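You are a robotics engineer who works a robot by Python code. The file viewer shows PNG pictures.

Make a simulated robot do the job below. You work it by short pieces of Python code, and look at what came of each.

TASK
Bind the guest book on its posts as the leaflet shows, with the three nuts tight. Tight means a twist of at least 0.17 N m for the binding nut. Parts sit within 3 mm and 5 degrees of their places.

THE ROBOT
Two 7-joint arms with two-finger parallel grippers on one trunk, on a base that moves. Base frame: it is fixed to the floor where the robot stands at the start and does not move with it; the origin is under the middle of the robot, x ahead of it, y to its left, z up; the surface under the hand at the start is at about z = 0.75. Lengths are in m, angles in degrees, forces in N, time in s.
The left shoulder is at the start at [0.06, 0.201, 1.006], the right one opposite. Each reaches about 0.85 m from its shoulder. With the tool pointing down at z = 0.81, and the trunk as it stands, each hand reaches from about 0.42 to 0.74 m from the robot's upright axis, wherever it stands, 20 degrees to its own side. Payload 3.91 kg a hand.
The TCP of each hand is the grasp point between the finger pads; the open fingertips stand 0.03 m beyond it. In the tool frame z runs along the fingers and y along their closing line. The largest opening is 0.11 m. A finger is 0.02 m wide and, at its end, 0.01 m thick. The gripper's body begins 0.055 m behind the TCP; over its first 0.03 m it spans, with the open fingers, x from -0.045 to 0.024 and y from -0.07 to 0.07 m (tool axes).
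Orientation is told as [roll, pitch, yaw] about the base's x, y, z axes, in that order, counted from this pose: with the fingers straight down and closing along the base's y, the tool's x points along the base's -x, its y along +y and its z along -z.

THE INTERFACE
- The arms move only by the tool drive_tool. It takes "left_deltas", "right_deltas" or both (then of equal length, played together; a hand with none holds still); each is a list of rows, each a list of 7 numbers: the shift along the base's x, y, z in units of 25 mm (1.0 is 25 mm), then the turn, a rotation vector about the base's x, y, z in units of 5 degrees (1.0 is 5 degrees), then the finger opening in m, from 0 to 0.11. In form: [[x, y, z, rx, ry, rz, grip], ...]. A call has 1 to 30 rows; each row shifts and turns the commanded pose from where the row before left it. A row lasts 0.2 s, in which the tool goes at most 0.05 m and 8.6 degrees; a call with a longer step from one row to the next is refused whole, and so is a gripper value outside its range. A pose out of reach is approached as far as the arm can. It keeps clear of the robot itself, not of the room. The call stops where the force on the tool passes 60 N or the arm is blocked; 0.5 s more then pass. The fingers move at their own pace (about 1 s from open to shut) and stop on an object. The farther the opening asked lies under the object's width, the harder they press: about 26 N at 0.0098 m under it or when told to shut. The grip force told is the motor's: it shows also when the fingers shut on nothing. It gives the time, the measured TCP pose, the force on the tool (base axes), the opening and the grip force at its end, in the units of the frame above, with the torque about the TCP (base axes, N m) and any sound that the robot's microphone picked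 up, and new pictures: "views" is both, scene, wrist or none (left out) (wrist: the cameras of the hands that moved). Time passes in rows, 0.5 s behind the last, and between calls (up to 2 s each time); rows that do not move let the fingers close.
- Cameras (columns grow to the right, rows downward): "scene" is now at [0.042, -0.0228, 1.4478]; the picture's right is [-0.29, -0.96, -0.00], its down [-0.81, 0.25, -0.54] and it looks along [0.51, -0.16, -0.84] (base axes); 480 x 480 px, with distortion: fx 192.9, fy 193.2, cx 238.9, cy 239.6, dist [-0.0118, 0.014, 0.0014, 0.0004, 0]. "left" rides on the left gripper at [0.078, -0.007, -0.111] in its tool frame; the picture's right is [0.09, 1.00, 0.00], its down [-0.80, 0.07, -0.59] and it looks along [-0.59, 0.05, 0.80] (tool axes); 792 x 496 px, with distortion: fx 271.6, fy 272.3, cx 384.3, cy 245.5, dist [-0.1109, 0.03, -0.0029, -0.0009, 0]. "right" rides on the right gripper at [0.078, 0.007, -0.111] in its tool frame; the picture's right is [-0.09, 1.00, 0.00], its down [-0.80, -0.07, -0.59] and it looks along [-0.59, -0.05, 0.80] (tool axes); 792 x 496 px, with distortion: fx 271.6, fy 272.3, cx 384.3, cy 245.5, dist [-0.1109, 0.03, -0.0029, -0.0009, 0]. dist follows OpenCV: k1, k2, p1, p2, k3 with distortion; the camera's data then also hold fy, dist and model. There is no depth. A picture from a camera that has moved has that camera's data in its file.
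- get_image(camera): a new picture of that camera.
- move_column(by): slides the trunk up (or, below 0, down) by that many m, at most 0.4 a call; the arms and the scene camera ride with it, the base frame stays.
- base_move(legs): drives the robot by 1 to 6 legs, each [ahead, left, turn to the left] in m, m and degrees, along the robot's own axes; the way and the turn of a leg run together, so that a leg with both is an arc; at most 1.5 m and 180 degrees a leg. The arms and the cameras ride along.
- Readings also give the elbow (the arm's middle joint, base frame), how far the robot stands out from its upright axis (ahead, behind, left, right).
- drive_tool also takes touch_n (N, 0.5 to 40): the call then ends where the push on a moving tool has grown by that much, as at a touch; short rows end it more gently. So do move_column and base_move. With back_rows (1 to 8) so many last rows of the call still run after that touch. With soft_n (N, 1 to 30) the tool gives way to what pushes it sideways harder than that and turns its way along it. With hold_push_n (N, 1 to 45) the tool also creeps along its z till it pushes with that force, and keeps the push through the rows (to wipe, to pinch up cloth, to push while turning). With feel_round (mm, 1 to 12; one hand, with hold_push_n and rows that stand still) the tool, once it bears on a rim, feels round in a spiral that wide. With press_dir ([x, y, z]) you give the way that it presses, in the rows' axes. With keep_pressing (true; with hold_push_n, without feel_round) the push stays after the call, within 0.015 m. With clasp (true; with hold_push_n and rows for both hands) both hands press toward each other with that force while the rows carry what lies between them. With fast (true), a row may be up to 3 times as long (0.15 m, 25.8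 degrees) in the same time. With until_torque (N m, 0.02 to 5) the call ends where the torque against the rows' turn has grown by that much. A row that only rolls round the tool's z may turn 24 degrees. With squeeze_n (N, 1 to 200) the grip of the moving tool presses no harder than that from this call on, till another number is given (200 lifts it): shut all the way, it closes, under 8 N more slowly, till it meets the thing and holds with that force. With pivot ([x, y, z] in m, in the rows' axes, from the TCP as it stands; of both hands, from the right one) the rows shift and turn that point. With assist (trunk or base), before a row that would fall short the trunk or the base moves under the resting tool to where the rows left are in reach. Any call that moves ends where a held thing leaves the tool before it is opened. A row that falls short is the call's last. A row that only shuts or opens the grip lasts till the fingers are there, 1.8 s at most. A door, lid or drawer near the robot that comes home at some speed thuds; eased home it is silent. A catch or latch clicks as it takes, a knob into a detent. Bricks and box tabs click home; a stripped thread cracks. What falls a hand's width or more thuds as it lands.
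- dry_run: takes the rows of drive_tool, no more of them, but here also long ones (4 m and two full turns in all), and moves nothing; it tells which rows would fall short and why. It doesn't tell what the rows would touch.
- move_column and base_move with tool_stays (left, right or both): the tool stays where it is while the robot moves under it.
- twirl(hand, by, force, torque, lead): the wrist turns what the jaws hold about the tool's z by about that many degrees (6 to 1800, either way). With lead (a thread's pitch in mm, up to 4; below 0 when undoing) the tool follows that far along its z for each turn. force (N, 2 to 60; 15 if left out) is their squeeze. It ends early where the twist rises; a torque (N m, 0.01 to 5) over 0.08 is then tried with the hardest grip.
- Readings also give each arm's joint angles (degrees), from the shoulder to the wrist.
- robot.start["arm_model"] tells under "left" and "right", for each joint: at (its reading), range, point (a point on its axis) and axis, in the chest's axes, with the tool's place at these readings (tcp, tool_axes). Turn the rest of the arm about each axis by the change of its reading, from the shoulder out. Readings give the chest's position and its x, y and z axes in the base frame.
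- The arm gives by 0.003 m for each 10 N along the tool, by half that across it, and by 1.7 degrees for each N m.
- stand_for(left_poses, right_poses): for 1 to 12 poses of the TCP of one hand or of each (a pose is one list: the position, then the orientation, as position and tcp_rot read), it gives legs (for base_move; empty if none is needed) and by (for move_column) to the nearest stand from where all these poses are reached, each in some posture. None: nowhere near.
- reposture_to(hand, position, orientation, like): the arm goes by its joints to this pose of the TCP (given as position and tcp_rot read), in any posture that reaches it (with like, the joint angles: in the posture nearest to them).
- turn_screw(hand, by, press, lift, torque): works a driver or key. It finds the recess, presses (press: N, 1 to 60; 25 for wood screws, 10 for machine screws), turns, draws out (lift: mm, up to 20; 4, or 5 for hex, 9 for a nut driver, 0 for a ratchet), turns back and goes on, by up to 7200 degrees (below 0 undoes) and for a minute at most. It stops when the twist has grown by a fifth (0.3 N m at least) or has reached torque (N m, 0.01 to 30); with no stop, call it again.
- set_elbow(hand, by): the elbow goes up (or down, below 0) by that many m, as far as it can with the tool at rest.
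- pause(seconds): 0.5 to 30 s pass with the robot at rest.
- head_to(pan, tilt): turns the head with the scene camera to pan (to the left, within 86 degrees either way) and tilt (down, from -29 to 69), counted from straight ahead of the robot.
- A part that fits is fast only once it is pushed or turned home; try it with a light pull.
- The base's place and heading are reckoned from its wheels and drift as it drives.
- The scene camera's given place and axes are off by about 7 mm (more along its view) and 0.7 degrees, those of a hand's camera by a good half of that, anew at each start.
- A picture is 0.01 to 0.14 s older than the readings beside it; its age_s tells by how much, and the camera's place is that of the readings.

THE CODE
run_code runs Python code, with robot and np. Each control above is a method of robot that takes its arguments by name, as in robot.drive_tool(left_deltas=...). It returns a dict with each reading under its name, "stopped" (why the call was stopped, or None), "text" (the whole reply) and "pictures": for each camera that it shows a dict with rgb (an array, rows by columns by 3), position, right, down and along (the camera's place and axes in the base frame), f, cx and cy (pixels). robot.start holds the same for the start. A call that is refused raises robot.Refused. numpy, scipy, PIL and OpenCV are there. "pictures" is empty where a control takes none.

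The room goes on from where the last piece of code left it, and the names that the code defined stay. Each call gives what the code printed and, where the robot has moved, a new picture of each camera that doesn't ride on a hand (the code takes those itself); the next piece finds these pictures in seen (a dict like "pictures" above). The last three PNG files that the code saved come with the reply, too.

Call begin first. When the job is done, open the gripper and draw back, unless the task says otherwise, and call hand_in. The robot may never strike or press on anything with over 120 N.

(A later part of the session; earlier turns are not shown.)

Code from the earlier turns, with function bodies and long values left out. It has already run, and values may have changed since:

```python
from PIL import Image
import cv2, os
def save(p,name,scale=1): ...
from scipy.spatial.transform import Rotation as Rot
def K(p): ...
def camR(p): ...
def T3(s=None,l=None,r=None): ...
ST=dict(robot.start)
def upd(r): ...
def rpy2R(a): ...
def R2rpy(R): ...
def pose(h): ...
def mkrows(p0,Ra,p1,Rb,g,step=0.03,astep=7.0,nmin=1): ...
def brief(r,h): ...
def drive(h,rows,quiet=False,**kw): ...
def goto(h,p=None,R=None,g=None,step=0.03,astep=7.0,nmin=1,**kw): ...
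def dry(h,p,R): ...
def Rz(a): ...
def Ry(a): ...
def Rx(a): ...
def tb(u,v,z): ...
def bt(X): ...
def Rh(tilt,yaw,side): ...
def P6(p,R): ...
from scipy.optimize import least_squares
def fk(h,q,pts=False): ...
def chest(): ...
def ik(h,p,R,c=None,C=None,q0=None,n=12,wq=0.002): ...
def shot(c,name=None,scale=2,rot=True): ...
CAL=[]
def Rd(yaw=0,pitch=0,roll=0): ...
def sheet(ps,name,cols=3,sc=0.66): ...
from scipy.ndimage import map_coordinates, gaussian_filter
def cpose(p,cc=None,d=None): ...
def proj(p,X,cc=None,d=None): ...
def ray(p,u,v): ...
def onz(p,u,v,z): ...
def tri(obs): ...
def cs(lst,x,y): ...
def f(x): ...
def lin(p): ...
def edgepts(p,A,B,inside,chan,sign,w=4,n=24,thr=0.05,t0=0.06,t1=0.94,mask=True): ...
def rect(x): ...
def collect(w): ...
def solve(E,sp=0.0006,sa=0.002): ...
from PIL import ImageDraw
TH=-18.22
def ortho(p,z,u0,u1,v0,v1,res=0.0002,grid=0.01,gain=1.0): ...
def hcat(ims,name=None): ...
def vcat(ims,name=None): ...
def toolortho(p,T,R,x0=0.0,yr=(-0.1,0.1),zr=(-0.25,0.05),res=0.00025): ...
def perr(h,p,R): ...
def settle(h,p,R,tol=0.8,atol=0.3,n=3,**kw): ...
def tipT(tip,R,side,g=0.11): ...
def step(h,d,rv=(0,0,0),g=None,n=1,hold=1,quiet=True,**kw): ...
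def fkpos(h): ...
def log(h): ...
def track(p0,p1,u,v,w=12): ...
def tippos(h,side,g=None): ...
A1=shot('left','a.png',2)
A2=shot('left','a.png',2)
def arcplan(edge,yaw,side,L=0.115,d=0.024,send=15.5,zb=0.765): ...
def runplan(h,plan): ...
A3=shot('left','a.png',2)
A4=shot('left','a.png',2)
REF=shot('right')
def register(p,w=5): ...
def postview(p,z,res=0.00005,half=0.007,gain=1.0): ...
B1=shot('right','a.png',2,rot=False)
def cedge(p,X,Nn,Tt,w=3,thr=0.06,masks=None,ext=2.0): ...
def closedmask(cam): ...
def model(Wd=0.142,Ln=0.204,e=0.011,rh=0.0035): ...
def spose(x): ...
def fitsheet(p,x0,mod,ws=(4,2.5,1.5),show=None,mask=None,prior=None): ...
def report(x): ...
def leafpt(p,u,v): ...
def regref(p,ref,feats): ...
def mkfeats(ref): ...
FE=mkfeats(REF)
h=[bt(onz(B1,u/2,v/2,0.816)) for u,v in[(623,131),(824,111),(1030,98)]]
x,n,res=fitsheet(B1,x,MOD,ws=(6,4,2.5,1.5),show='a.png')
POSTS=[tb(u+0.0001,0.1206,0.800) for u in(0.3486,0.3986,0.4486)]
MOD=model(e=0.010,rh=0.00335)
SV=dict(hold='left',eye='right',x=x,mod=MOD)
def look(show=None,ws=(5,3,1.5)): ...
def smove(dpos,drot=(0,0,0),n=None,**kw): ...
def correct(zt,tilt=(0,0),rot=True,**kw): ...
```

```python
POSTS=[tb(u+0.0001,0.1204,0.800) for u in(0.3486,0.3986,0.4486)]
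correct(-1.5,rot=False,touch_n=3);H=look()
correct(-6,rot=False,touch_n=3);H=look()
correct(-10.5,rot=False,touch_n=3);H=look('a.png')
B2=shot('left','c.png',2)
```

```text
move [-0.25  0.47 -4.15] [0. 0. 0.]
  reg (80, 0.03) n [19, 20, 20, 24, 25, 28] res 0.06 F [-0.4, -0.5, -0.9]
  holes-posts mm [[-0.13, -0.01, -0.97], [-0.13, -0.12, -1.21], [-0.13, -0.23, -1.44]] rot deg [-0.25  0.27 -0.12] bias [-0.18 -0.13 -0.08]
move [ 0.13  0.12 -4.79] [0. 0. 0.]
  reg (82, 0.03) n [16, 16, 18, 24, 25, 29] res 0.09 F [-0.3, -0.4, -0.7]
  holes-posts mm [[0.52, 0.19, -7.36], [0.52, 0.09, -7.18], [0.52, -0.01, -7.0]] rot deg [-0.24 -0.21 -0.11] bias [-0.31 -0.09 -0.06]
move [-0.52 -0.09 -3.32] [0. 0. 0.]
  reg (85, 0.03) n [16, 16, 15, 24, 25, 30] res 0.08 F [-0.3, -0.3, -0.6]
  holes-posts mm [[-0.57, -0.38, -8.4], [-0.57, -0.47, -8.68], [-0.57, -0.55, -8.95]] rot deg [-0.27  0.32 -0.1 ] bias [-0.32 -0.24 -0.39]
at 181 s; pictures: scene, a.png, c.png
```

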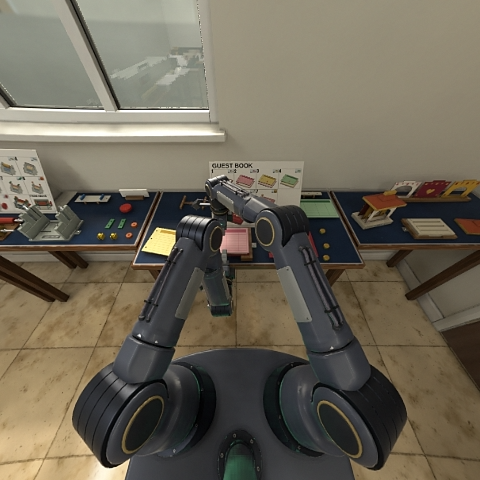

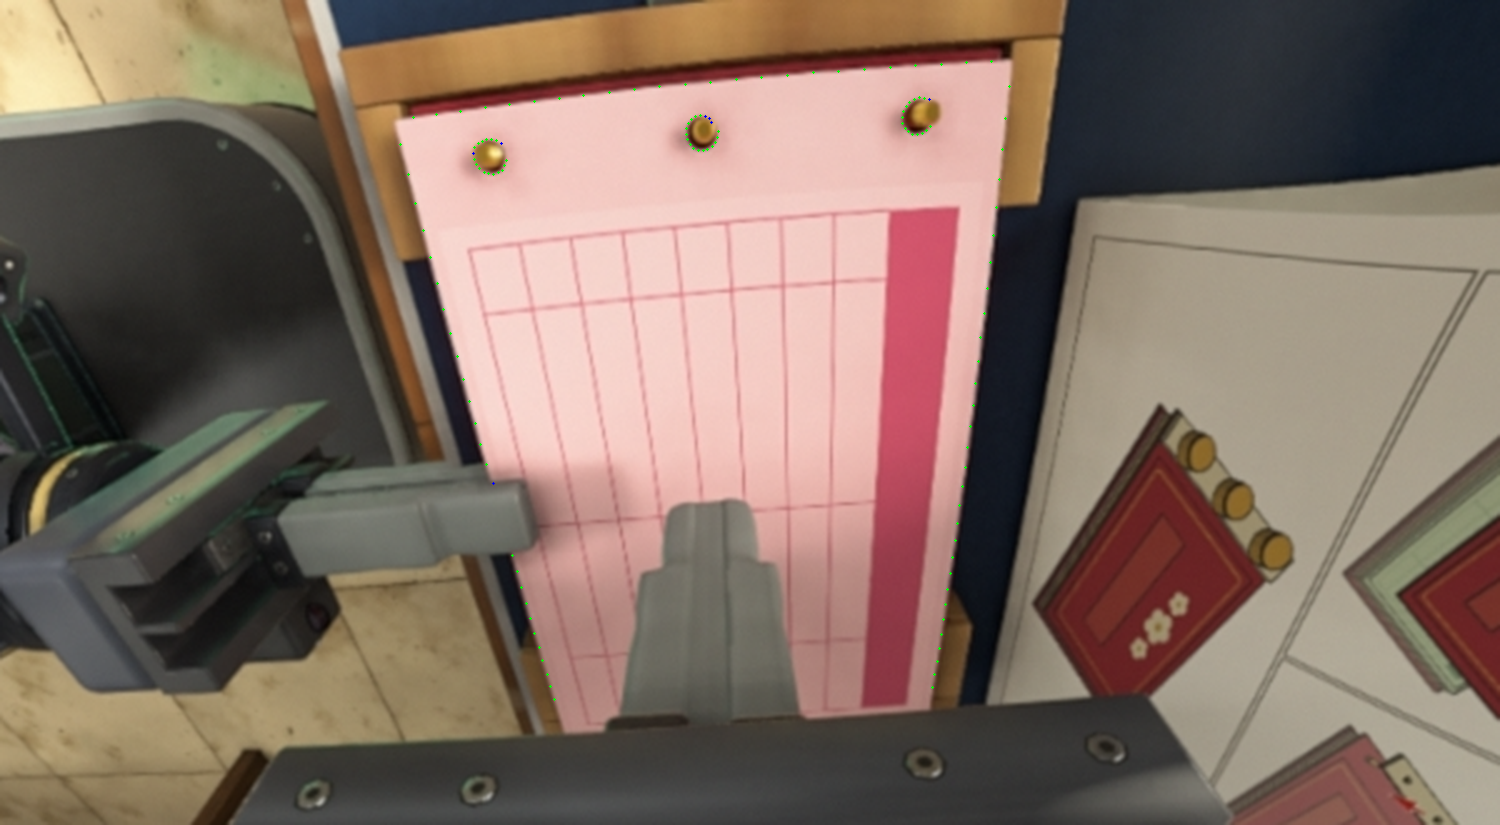

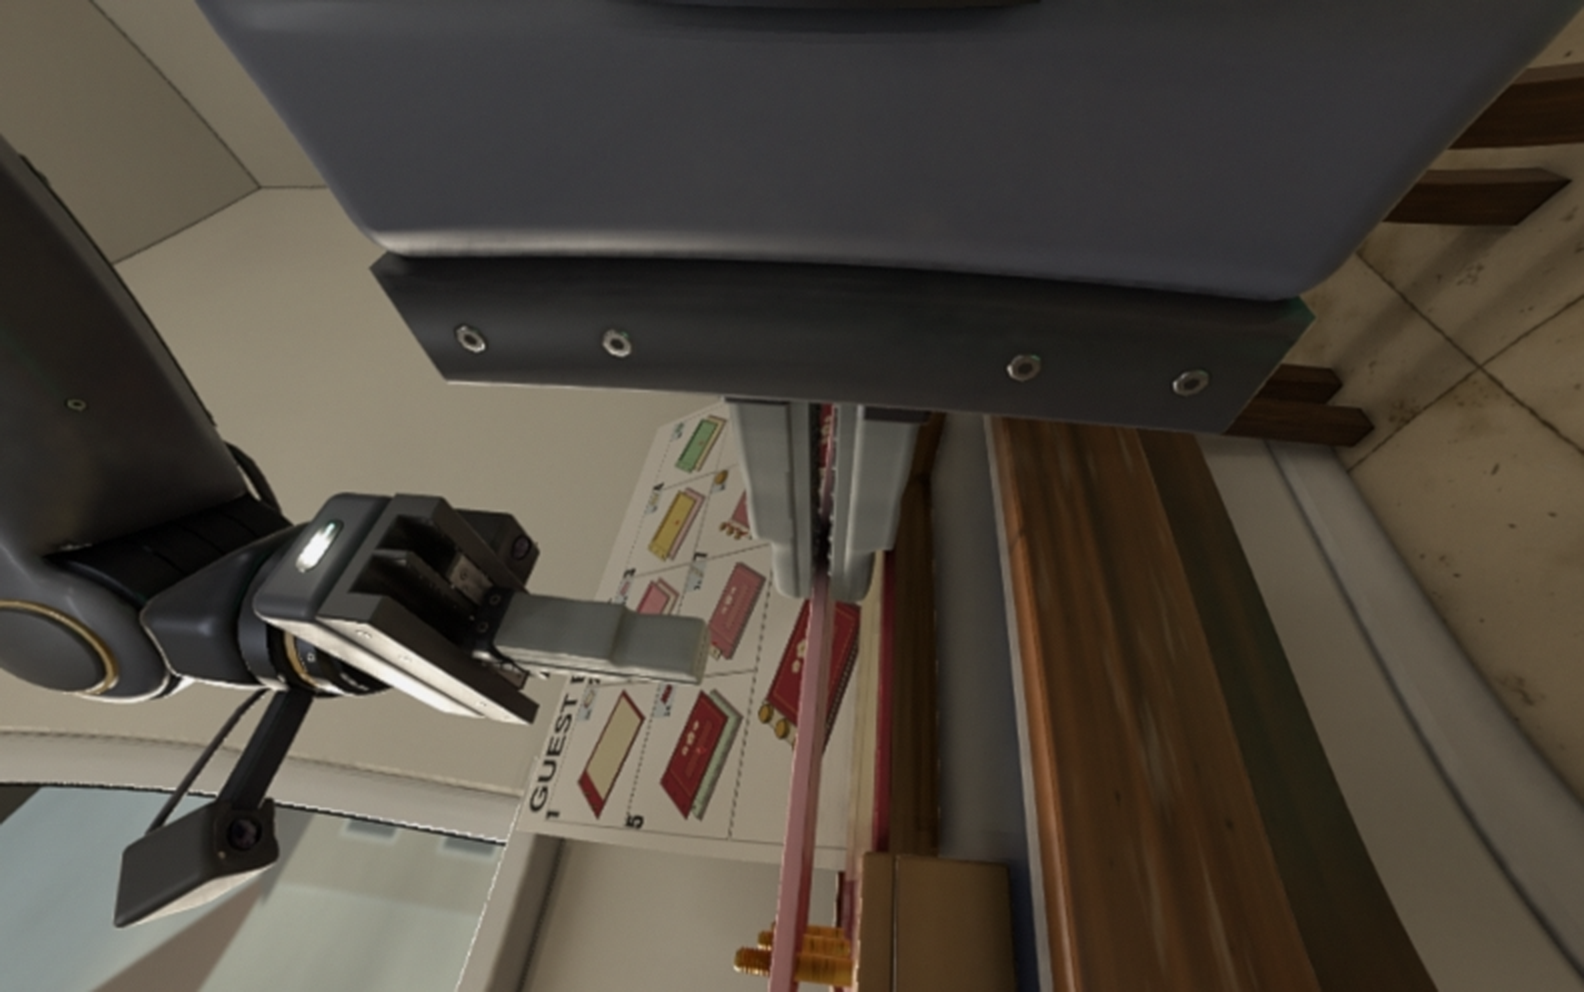

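```python
step('left',(0,0,1.2),(0,3.3,0),n=4,quiet=False)
step('left',(0,0,0.5),g=0.009,hold=3,quiet=False)
C1=shot('left')
step('left',(-22,0,0),n=10,quiet=False)
step('left',(-20,0,3),n=3,quiet=False)
SV['x'][:6]=np.r_[bt(POSTS[1])+[0,0,-0.022],0,0,0]
H=look('a.png')
C2=shot('left')
hcat([Image.fromarray(c['rgb']).rotate(180).crop((300,180,600,496)).resize((750,790),Image.LANCZOS) for c in(C1,C2)],'b.png')
```

```text
left t 182.2 p [0.3001, -0.069, 0.7893] rot [87.2, 0.1, -108.2] F [-0.3, 0.2, -0.9] T [0.03, 0.04, -0.01] gap 0.0033 gf 25.5 stopped: None
   >> left joints allow a turn about the tool's z of: [40.0, -350.0]
left t 183.4 p [0.3023, -0.0697, 0.7892] rot [87.1, 0.3, -108.2] F [-0.1, 0.1, -0.8] T [-0.04, 0.04, -0.02] gap 0.0086 gf 0.1 stopped: None
   >> left joints allow a turn about the tool's z of: [40.0, -350.0]
left t 185.8 p [0.2811, -0.0611, 0.7896] rot [87.1, 0.3, -108.2] F [0.3, -0.1, -0.2] T [0.0, -0.01, 0.02] gap 0.0085 gf 0.0 stopped: None
   >> left joints allow a turn about the tool's z of: [40.0, -350.0]
left t 187.2 p [0.2617, -0.0564, 0.793] rot [87.1, 0.3, -108.2] F [0.1, 0.1, 0.0] T [0.0, 0.0, -0.01] gap 0.0085 gf 0.0 stopped: None
   >> left joints allow a turn about the tool's z of: [30.0, -350.0]
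  reg (90, 0.03) n [17, 20, 15, 24, 32, 32] res 0.08 F [0.1, 0.1, 0.0]
  holes-posts mm [[-1.55, 0.35, -22.62], [-1.55, -0.23, -22.66], [-1.56, -0.81, -22.7]] rot deg [-0.02  0.05 -0.66] bias [-0.33 -0.09 -0.24]
at 187 s; pictures: scene, a.png, b.png
```

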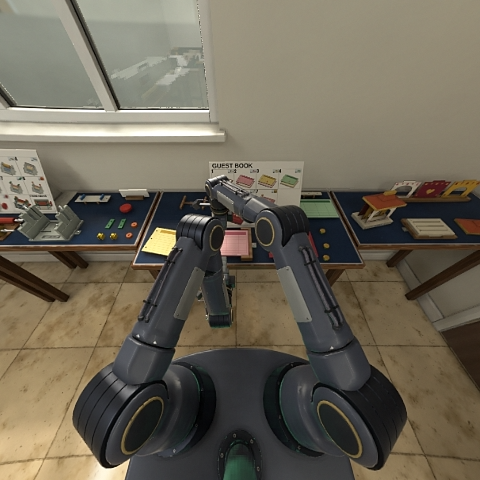

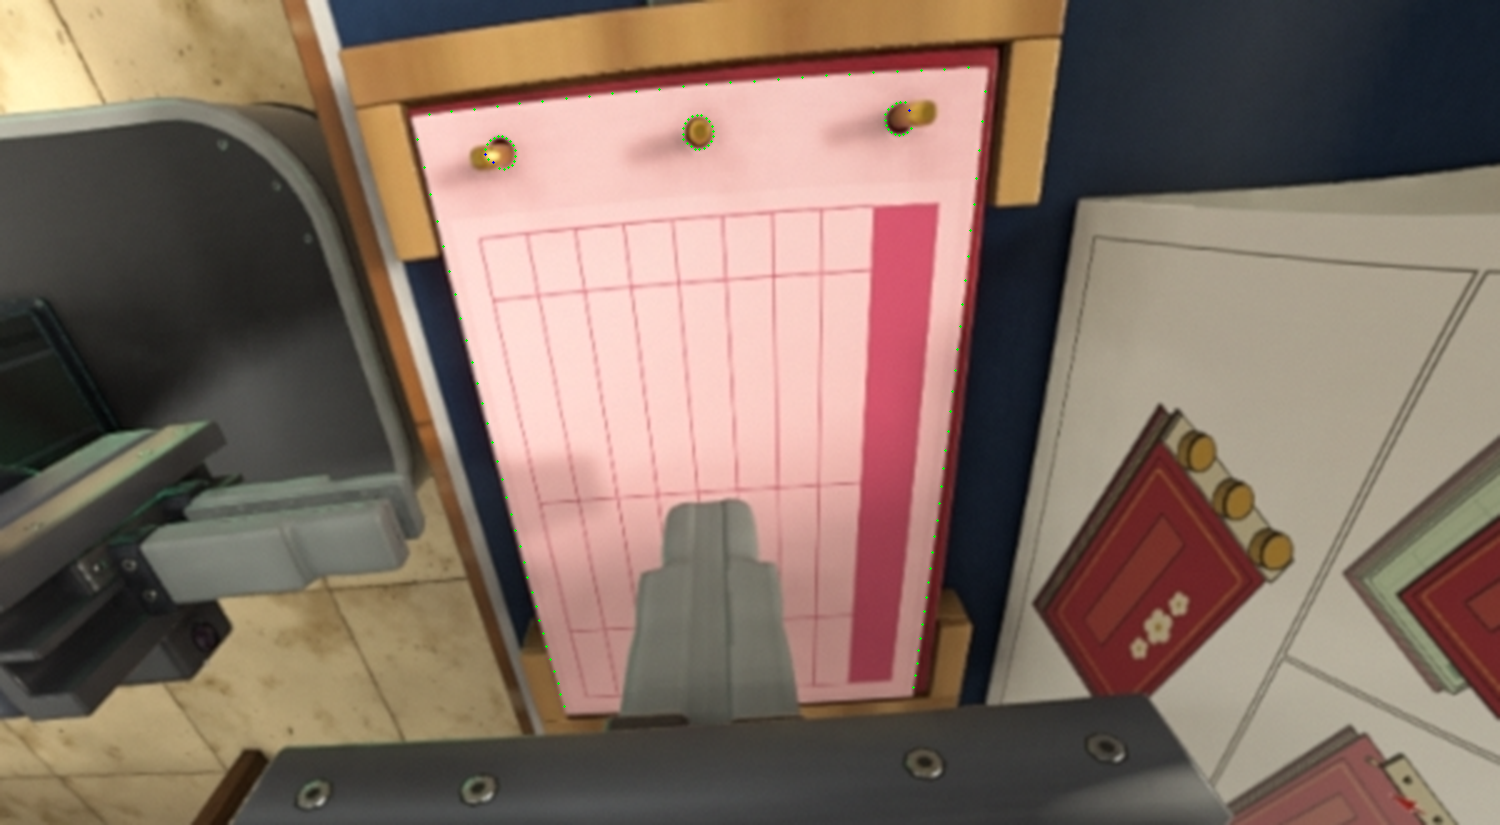

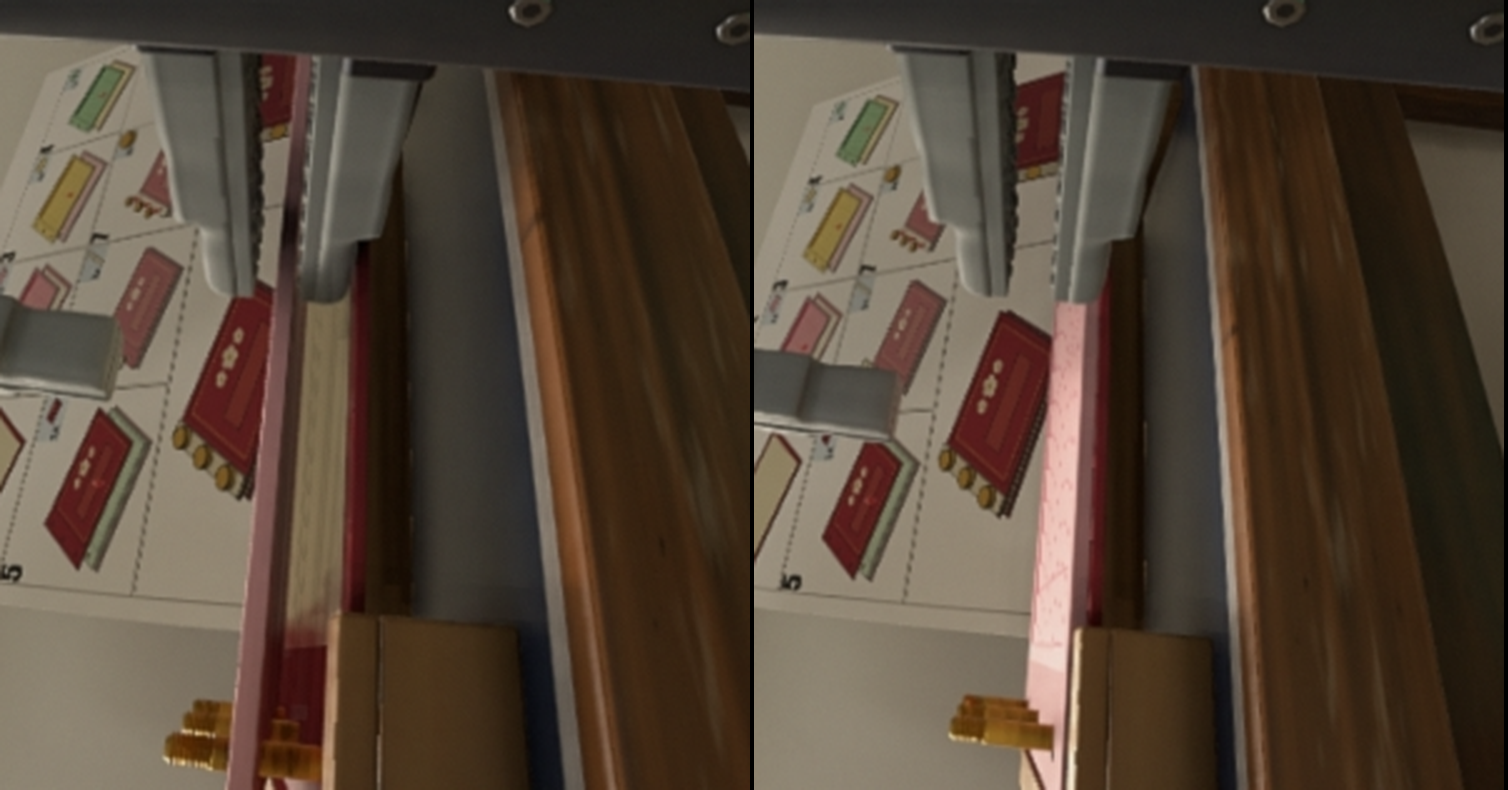

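```python
def centre():
    o,R=spose(SV['x']);c=bt(o+R@np.array([0,-0.092,0]))-bt(POSTS[1])-[0,-0.092,0];print('  centre off mm',(c*1000).round(2));return c*1000
centre()
step('left',(0,0,0),g=0.0,hold=2)
goto('left',tb(0.290,0.027,0.7870),Rh(3,0,1),step=0.004,touch_n=3)
for i in range(8):
    step('left',(1.5 if i<3 else 1.0,0,0));H=look();c=centre();print(bt(pose('left')[0]))
    if c[0]>-0.7 or np.linalg.norm(ST['left_ft_force'])>4:break
C1=shot('left');Image.fromarray(C1['rgb']).rotate(180).crop((300,180,600,496)).resize((750,790),Image.LANCZOS).save('b.png')
```

```text
centre off mm [ -2.62  -0.23 -22.63]
left t 190.2 p [0.2835, -0.0625, 0.7857] rot [87.0, 0.1, -108.3] F [-0.3, 0.4, 0.1] T [0.0, -0.03, 0.0] gap 0.0001 gf 18.4 stopped: None
   >> left joints allow a turn about the tool's z of: [40.0, -350.0]
  reg (90, 0.03) n [16, 20, 14, 24, 32, 32] res 0.07 F [-0.5, 0.6, -0.1]
  holes-posts mm [[-1.55, 0.33, -22.62], [-1.55, -0.24, -22.7], [-1.55, -0.81, -22.79]] rot deg [ 0.03  0.1  -0.66] bias [-0.32 -0.06 -0.19]
  centre off mm [ -2.6   -0.23 -22.75]
[0.29   0.0278 0.7863]
  reg (90, 0.03) n [16, 19, 13, 24, 32, 32] res 0.09 F [-0.1, -0.4, -0.5]
  holes-posts mm [[-1.54, 0.36, -22.58], [-1.54, -0.22, -22.62], [-1.55, -0.8, -22.67]] rot deg [-0.02  0.05 -0.66] bias [-0.33 -0.1  -0.26]
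  centre off mm [ -2.61  -0.21 -22.6 ]
[0.292  0.0284 0.7865]
  reg (89, 0.03) n [16, 19, 13, 24, 29, 32] res 0.08 F [-0.4, -0.1, 0.1]
  holes-posts mm [[-1.55, 0.34, -22.56], [-1.56, -0.24, -22.61], [-1.56, -0.81, -22.66]] rot deg [-0.01  0.06 -0.66] bias [-0.33 -0.08 -0.26]
  centre off mm [ -2.62  -0.23 -22.59]
[0.2956 0.029  0.7868]
  reg (91, 0.03) n [16, 19, 15, 24, 29, 32] res 0.09 F [-0.1, 0.6, -0.6]
  holes-posts mm [[-1.22, 0.08, -22.33], [-1.22, -0.33, -22.35], [-1.22, -0.74, -22.38]] rot deg [ 0.05  0.03 -0.47] bias [-0.34 -0.13 -0.32]
  centre off mm [ -1.97  -0.33 -22.43]
[0.2949 0.0279 0.7862]
  reg (90, 0.03) n [17, 19, 16, 24, 29, 32] res 0.10 F [-0.4, -0.2, 0.4]
  holes-posts mm [[-0.59, 0.13, -22.41], [-0.59, -0.26, -22.49], [-0.59, -0.65, -22.57]] rot deg [ 0.05  0.09 -0.45] bias [-0.31 -0.13 -0.24]
  centre off mm [ -1.31  -0.25 -22.57]
[0.2968 0.0274 0.7873]
  reg (88, 0.03) n [16, 16, 14, 24, 29, 32] res 0.09 F [-0.2, -0.5, 0.0]
  holes-posts mm [[0.01, 0.12, -22.91], [0.01, -0.24, -22.89], [0.01, -0.6, -22.87]] rot deg [ 0.02 -0.02 -0.41] bias [-0.21 -0.09 -0.09]
  centre off mm [ -0.65  -0.24 -22.92]
[0.2971 0.0284 0.7876]
at 193 s; pictures: scene, b.png
```

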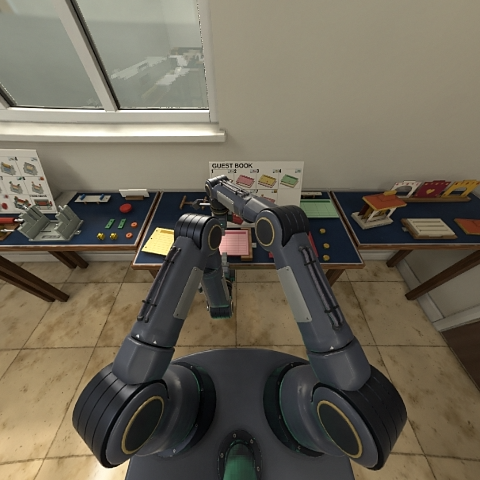

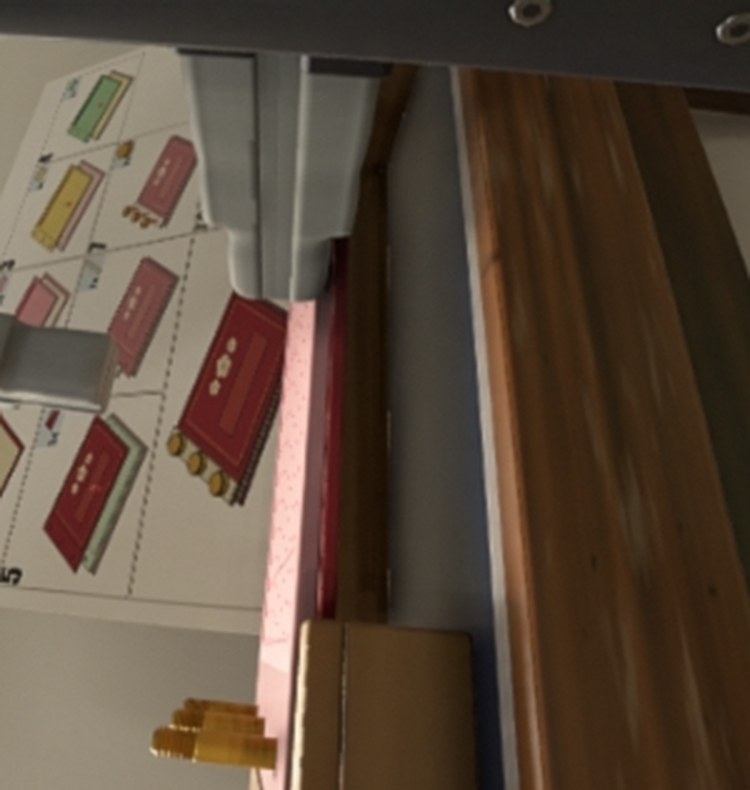

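```python
step('left',(-30,0,5),n=4)
for p,(u,v) in((A1,(972,883)),(A2,(1037,886)),(A1,(878,880)),(A2,(895,884))):
    print(bt(onz(p,791-u/2,495-v/2,0.769)))
im=[]
for p in (A1,A2):
    im.append(ortho(p,0.769,0.60,0.70,0.17,0.33,res=0.0002))
hcat(im,'a.png')
hcat([Image.fromarray(c['rgb']).rotate(180).crop((370,240,470,340)).resize((700,700),Image.LANCZOS) for c in(A3,A4)],'b.png')
```

```text
[0.6363 0.2945 0.769 ]
[0.6394 0.2936 0.769 ]
[0.7435 0.2864 0.769 ]
[0.7518 0.2856 0.769 ]
at 195 s; pictures: scene, a.png, b.png
```

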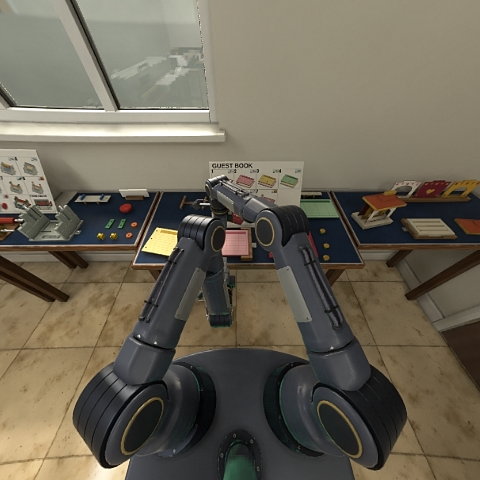

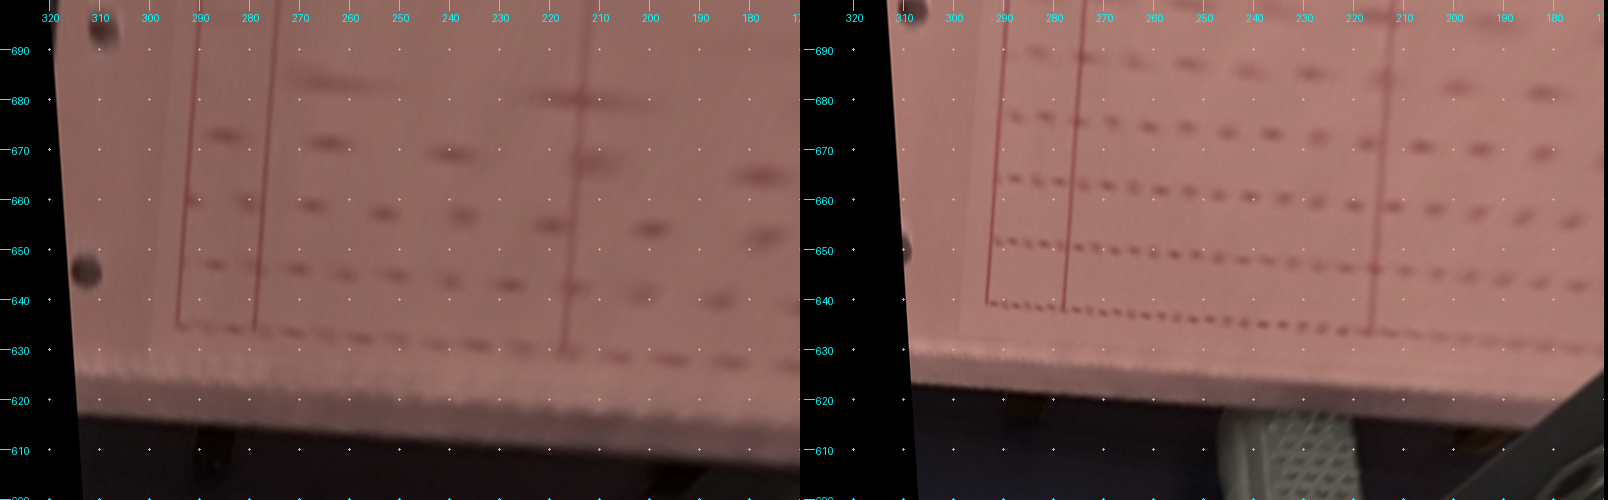

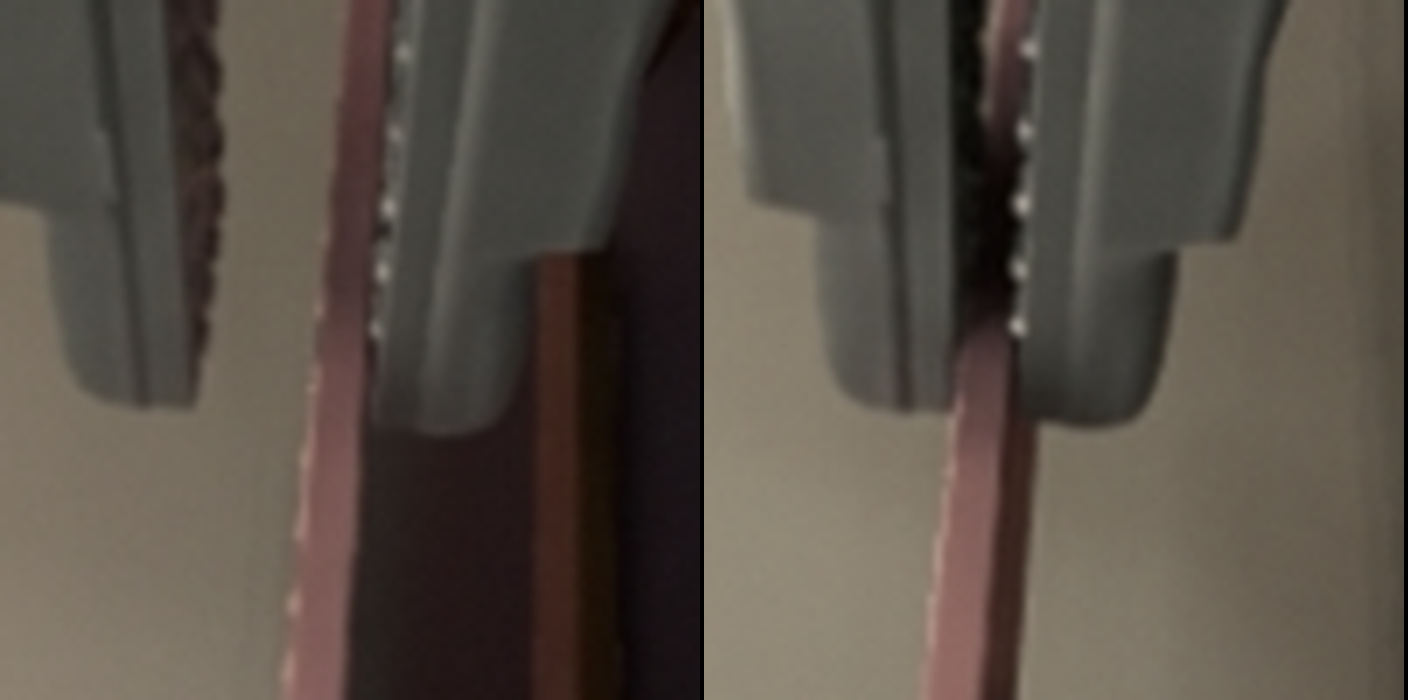

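```python
ortho(CAL[0],0.750,0.27,0.34,0.15,0.42,res=0.00025).save('b.png')
ye_edge=tb(0.3362,0.2968,0.767);ye_yaw=-12.6
ud=Rz(TH+ye_yaw)@np.array([1,0,0.]);Rin=Rh(6,ye_yaw,1)
goto('left',tb(0.275,0.04,0.835),Rh(6,0,1),g=0.05,step=0.012)
tip=ye_edge-0.015*ud;tip[2]=0.80
dry('left',tipT(tip,Rin,1,0.05),Rin)
goto('left',tipT(tip,Rin,1,0.05),Rin,step=0.015)
tip[2]=0.759
goto('left',tipT(tip,Rin,1,0.05),Rin,step=0.005,touch_n=4)
print(bt(tippos('left',1)),bt(tip),ST['left_joint angles'])
A1=shot('left','a.png',2)
```

```text
left t 195.7 p [0.2754, -0.0464, 0.8338] rot [84.3, 0.1, -108.3] F [-0.1, 0.5, 0.2] T [0.0, 0.0, 0.02] gap 0.0503 gf 0.0 stopped: None
   >> left joints allow a turn about the tool's z of: [70.0, -360.0]
every row is in reach
left t 200.2 p [0.374, 0.1974, 0.8382] rot [83.6, -0.3, -120.5] F [0.2, 0.3, 0.1] T [0.04, 0.0, 0.01] gap 0.0503 gf 0.0 stopped: None
   >> left joints allow a turn about the tool's z of: [160.0, -360.0]
left t 202.4 p [0.376, 0.1983, 0.7976] rot [84.1, 0.2, -120.8] F [0.4, 0.1, 0.0] T [-0.01, -0.03, -0.02] gap 0.0503 gf 0.1 stopped: None
   >> left joints allow a turn about the tool's z of: [150.0, -360.0]
[0.3208 0.3003 0.7596] [0.3216 0.3001 0.759 ] [8.6, 66.9, -42.4, 113.6, -35.8, -98.9, -75.8]
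at 202 s; pictures: scene, b.png, a.png
```

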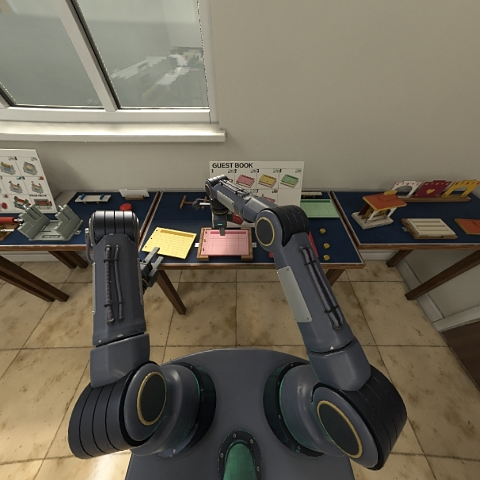

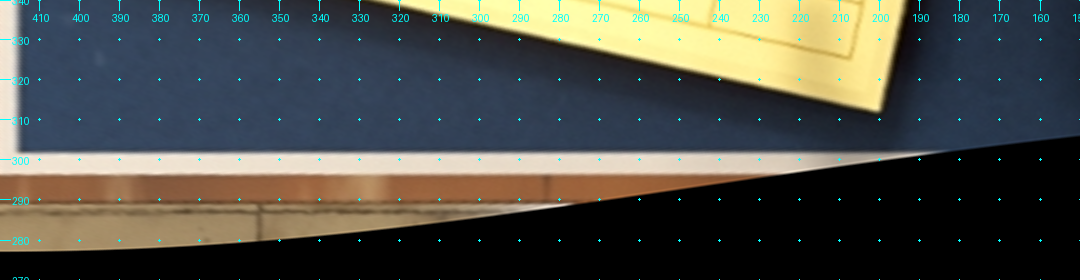

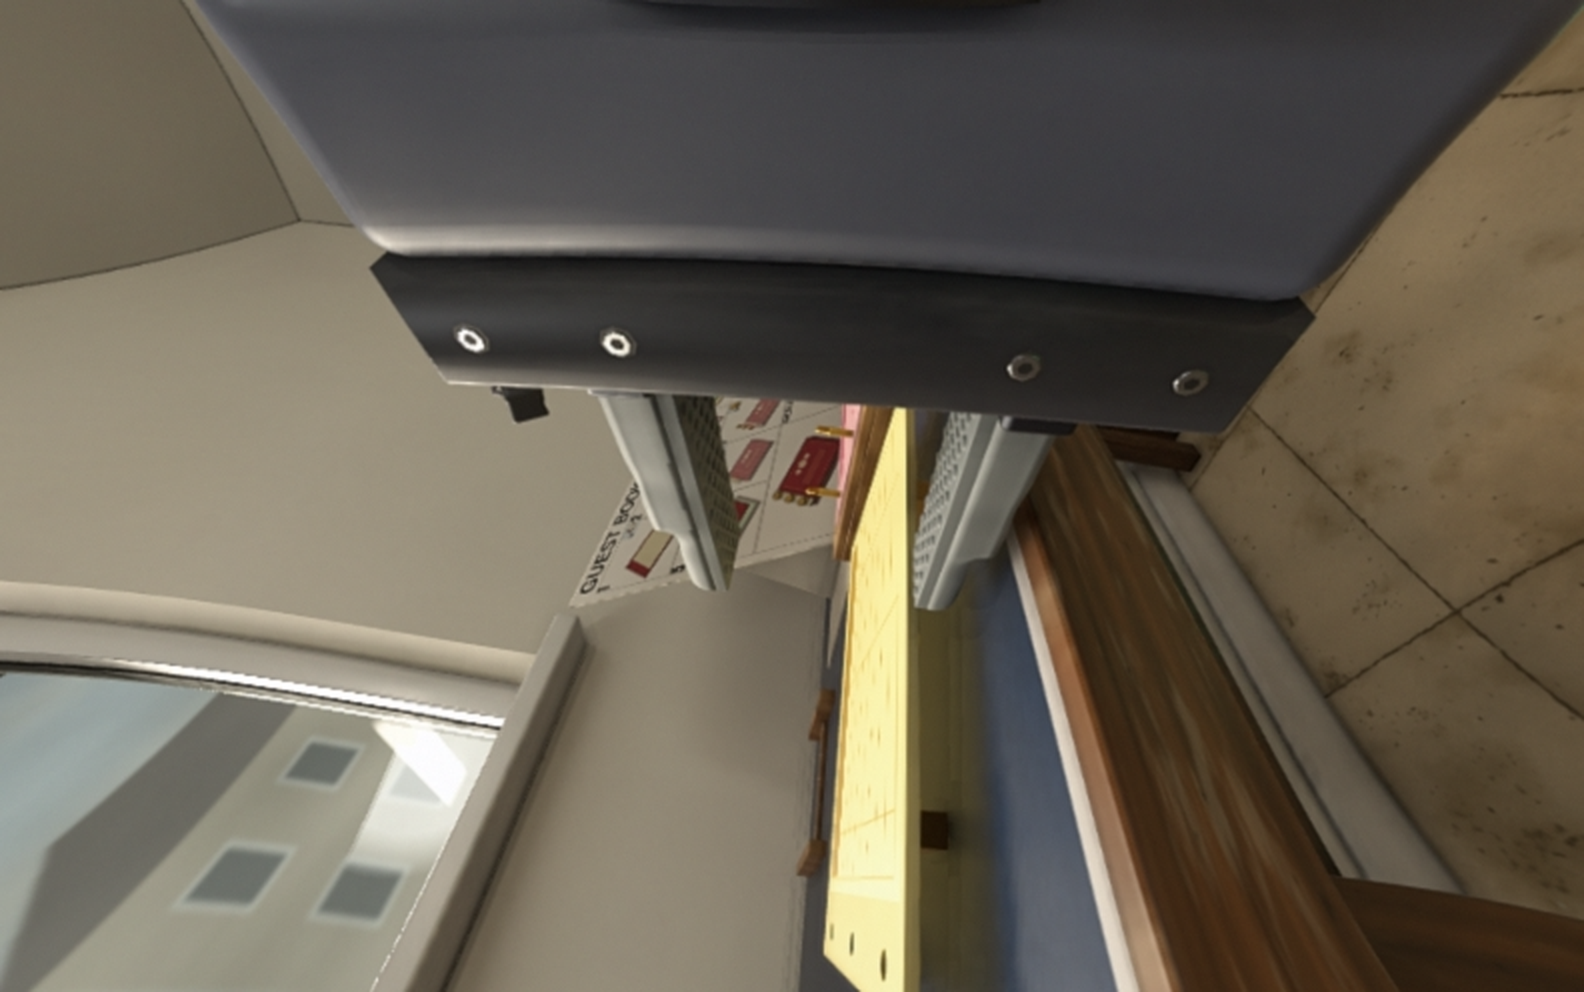

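```python
r=step('left',(0,0,-13),n=13,hold=0,touch_n=2.5)
print(bt(tippos('left',1)))
dd=(ye_edge-tippos('left',1))@ud*1000+24;print(dd)
d=bt(ud)*dd;d[2]=0.6
r=step('left',d,n=10,touch_n=4,quiet=False)
print(bt(tippos('left',1)),(tippos('left',1)-ye_edge)@ud)
A2=shot('left')
def arcplan2(edge,yaw,side,seq,L=0.115,d=0.024,zb=0.765):
    ud=Rz(TH+yaw)@np.array([1,0,0.]);P=edge+L*ud;P[2]=zb;out=[]
    for s,a,g in seq:
        E=P-L*np.cos(np.radians(s))*ud+np.array([0,0,L*np.sin(np.radians(s))])
        R=Rh(a,yaw,side);T=E-R@np.array([0,-side*g/2,0.03-d])
        cl=[(T+R@np.array([0,-side*y,z]))[2] for y,z in[(0.055,-0.055),(g/2+0.016,-0.045),(g/2+0.01,0.03)]]
        out.append((T,R,g,cl))
    return out
if not r['stopped']:
    plan=arcplan2(ye_edge,ye_yaw,1,[(3,6,0.05),(3.7,6,0.04),(4.4,6,0.03),(5,6,0.02),(5.5,6.2,0.011)])
    ok=runplan('left',plan)
A3=shot('left')
def zc(c): return Image.fromarray(c['rgb']).rotate(180).crop((300,180,600,496)).resize((750,790),Image.LANCZOS)
hcat([zc(A2),zc(A3)],'a.png')
```

```text
left t 204.9 p [0.3779, 0.1982, 0.7898] rot [84.2, 0.0, -121.0] F [0.4, 1.4, 0.1] T [-0.01, -0.04, -0.05] gap 0.0501 gf 0.1 stopped: stopped in row 10 (left hand): the force on the tool changed by as much as was asked; the commanded pose now lies on the row's line, as far along as the tool got
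   >> left joints allow a turn about the tool's z of: [150.0, -360.0] | stopped in row 10 (left hand): the force on the tool changed by as much as was asked; the commanded pose now lies on the row's line, as far along as the tool got
[0.3226 0.3006 0.7519]
38.06696903675911
left t 207.3 p [0.4095, 0.1773, 0.7896] rot [84.2, -0.1, -121.0] F [0.7, 0.5, -0.1] T [0.02, 0.0, -0.05] gap 0.0503 gf 0.0 stopped: None
   >> left joints allow a turn about the tool's z of: [150.0, -360.0]
[0.3592 0.2906 0.7516] 0.0237681617716261
[0.3327 0.3003 0.798 ] [0.3331 0.2975 0.7965] 0.0503 [0.6, 0.2, 0.7]
[0.3325 0.3005 0.7946] [0.3327 0.2976 0.7929] 0.0403 [0.0, -0.1, -0.3]
[0.3328 0.2998 0.7898] [0.3322 0.2977 0.7894] 0.0304 [-0.2, -1.0, 0.5]
[0.3322 0.2994 0.7874] [0.3318 0.2978 0.7856] 0.0203 [0.4, -0.4, 0.0]
[0.3324 0.2993 0.7835] [0.3315 0.2979 0.7821] 0.0112 [0.1, 0.0, 0.1]
at 212 s; pictures: scene, a.png
```

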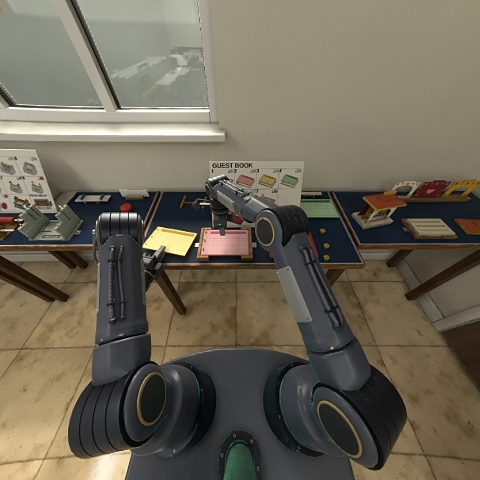

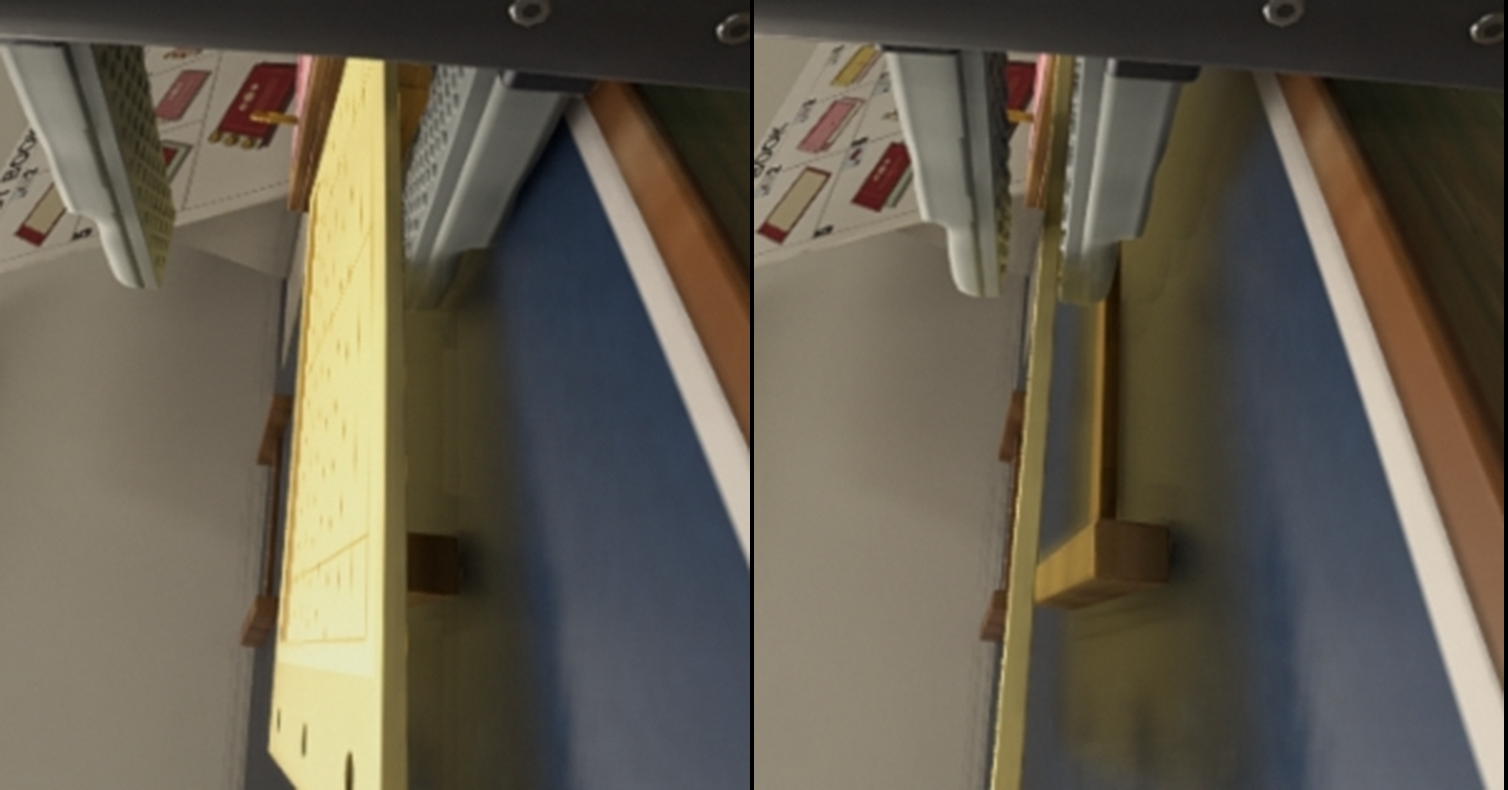

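```python
step('left',(0,0,-2),g=0.0,hold=4,quiet=False)
step('left',(0,0,15),n=4)
goto('left',tb(0.328,0.295,0.825),Rh(0,ye_yaw,1),step=0.006,astep=1.5)
goto('left',tb(0.318,0.26,0.818),Rh(-0.5,0,1),step=0.008,astep=2)
A4=shot('left');print(bt(pose('right')[0]))
goto('left',tb(0.318,0.029,0.816),Rh(-0.5,0,1),step=0.008,touch_n=4)
B1=shot('right','a.png',2,rot=False);hcat([zc(A4),zc(shot('left'))],'b.png')
print(regref(B1,REF,FE))
```

```text
left t 212.7 p [0.4078, 0.1799, 0.7823] rot [83.7, 0.1, -121.0] F [-0.3, -0.3, -0.6] T [0.04, 0.08, -0.01] gap 0.0032 gf 25.7 stopped: None
   >> left joints allow a turn about the tool's z of: [150.0, -360.0]
left t 215.5 p [0.4023, 0.1756, 0.8237] rot [90.0, 0.2, -120.5] F [0.7, 0.8, -0.5] T [0.02, 0.08, -0.02] gap 0.0031 gf 26.4 stopped: None
   >> left joints allow a turn about the tool's z of: [160.0, -360.0]
left t 217.3 p [0.3848, 0.1481, 0.8189] rot [90.3, -0.1, -108.3] F [-0.3, 0.1, -0.8] T [0.04, 0.08, -0.01] gap 0.0031 gf 25.9 stopped: None
   >> left joints allow a turn about the tool's z of: [150.0, -360.0]
[0.3923 0.0373 0.8628]
left t 227.4 p [0.3082, -0.0699, 0.8172] rot [90.7, 0.0, -108.3] F [0.3, 0.2, -1.0] T [0.02, 0.04, -0.02] gap 0.0031 gf 26.2 stopped: None
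   >> left joints allow a turn about the tool's z of: [60.0, -360.0]
(77, 0.03, array([ 0.09,  0.45,  0.27,  0.37, -0.08,  0.08]))
at 227 s; pictures: scene, a.png, b.png
```

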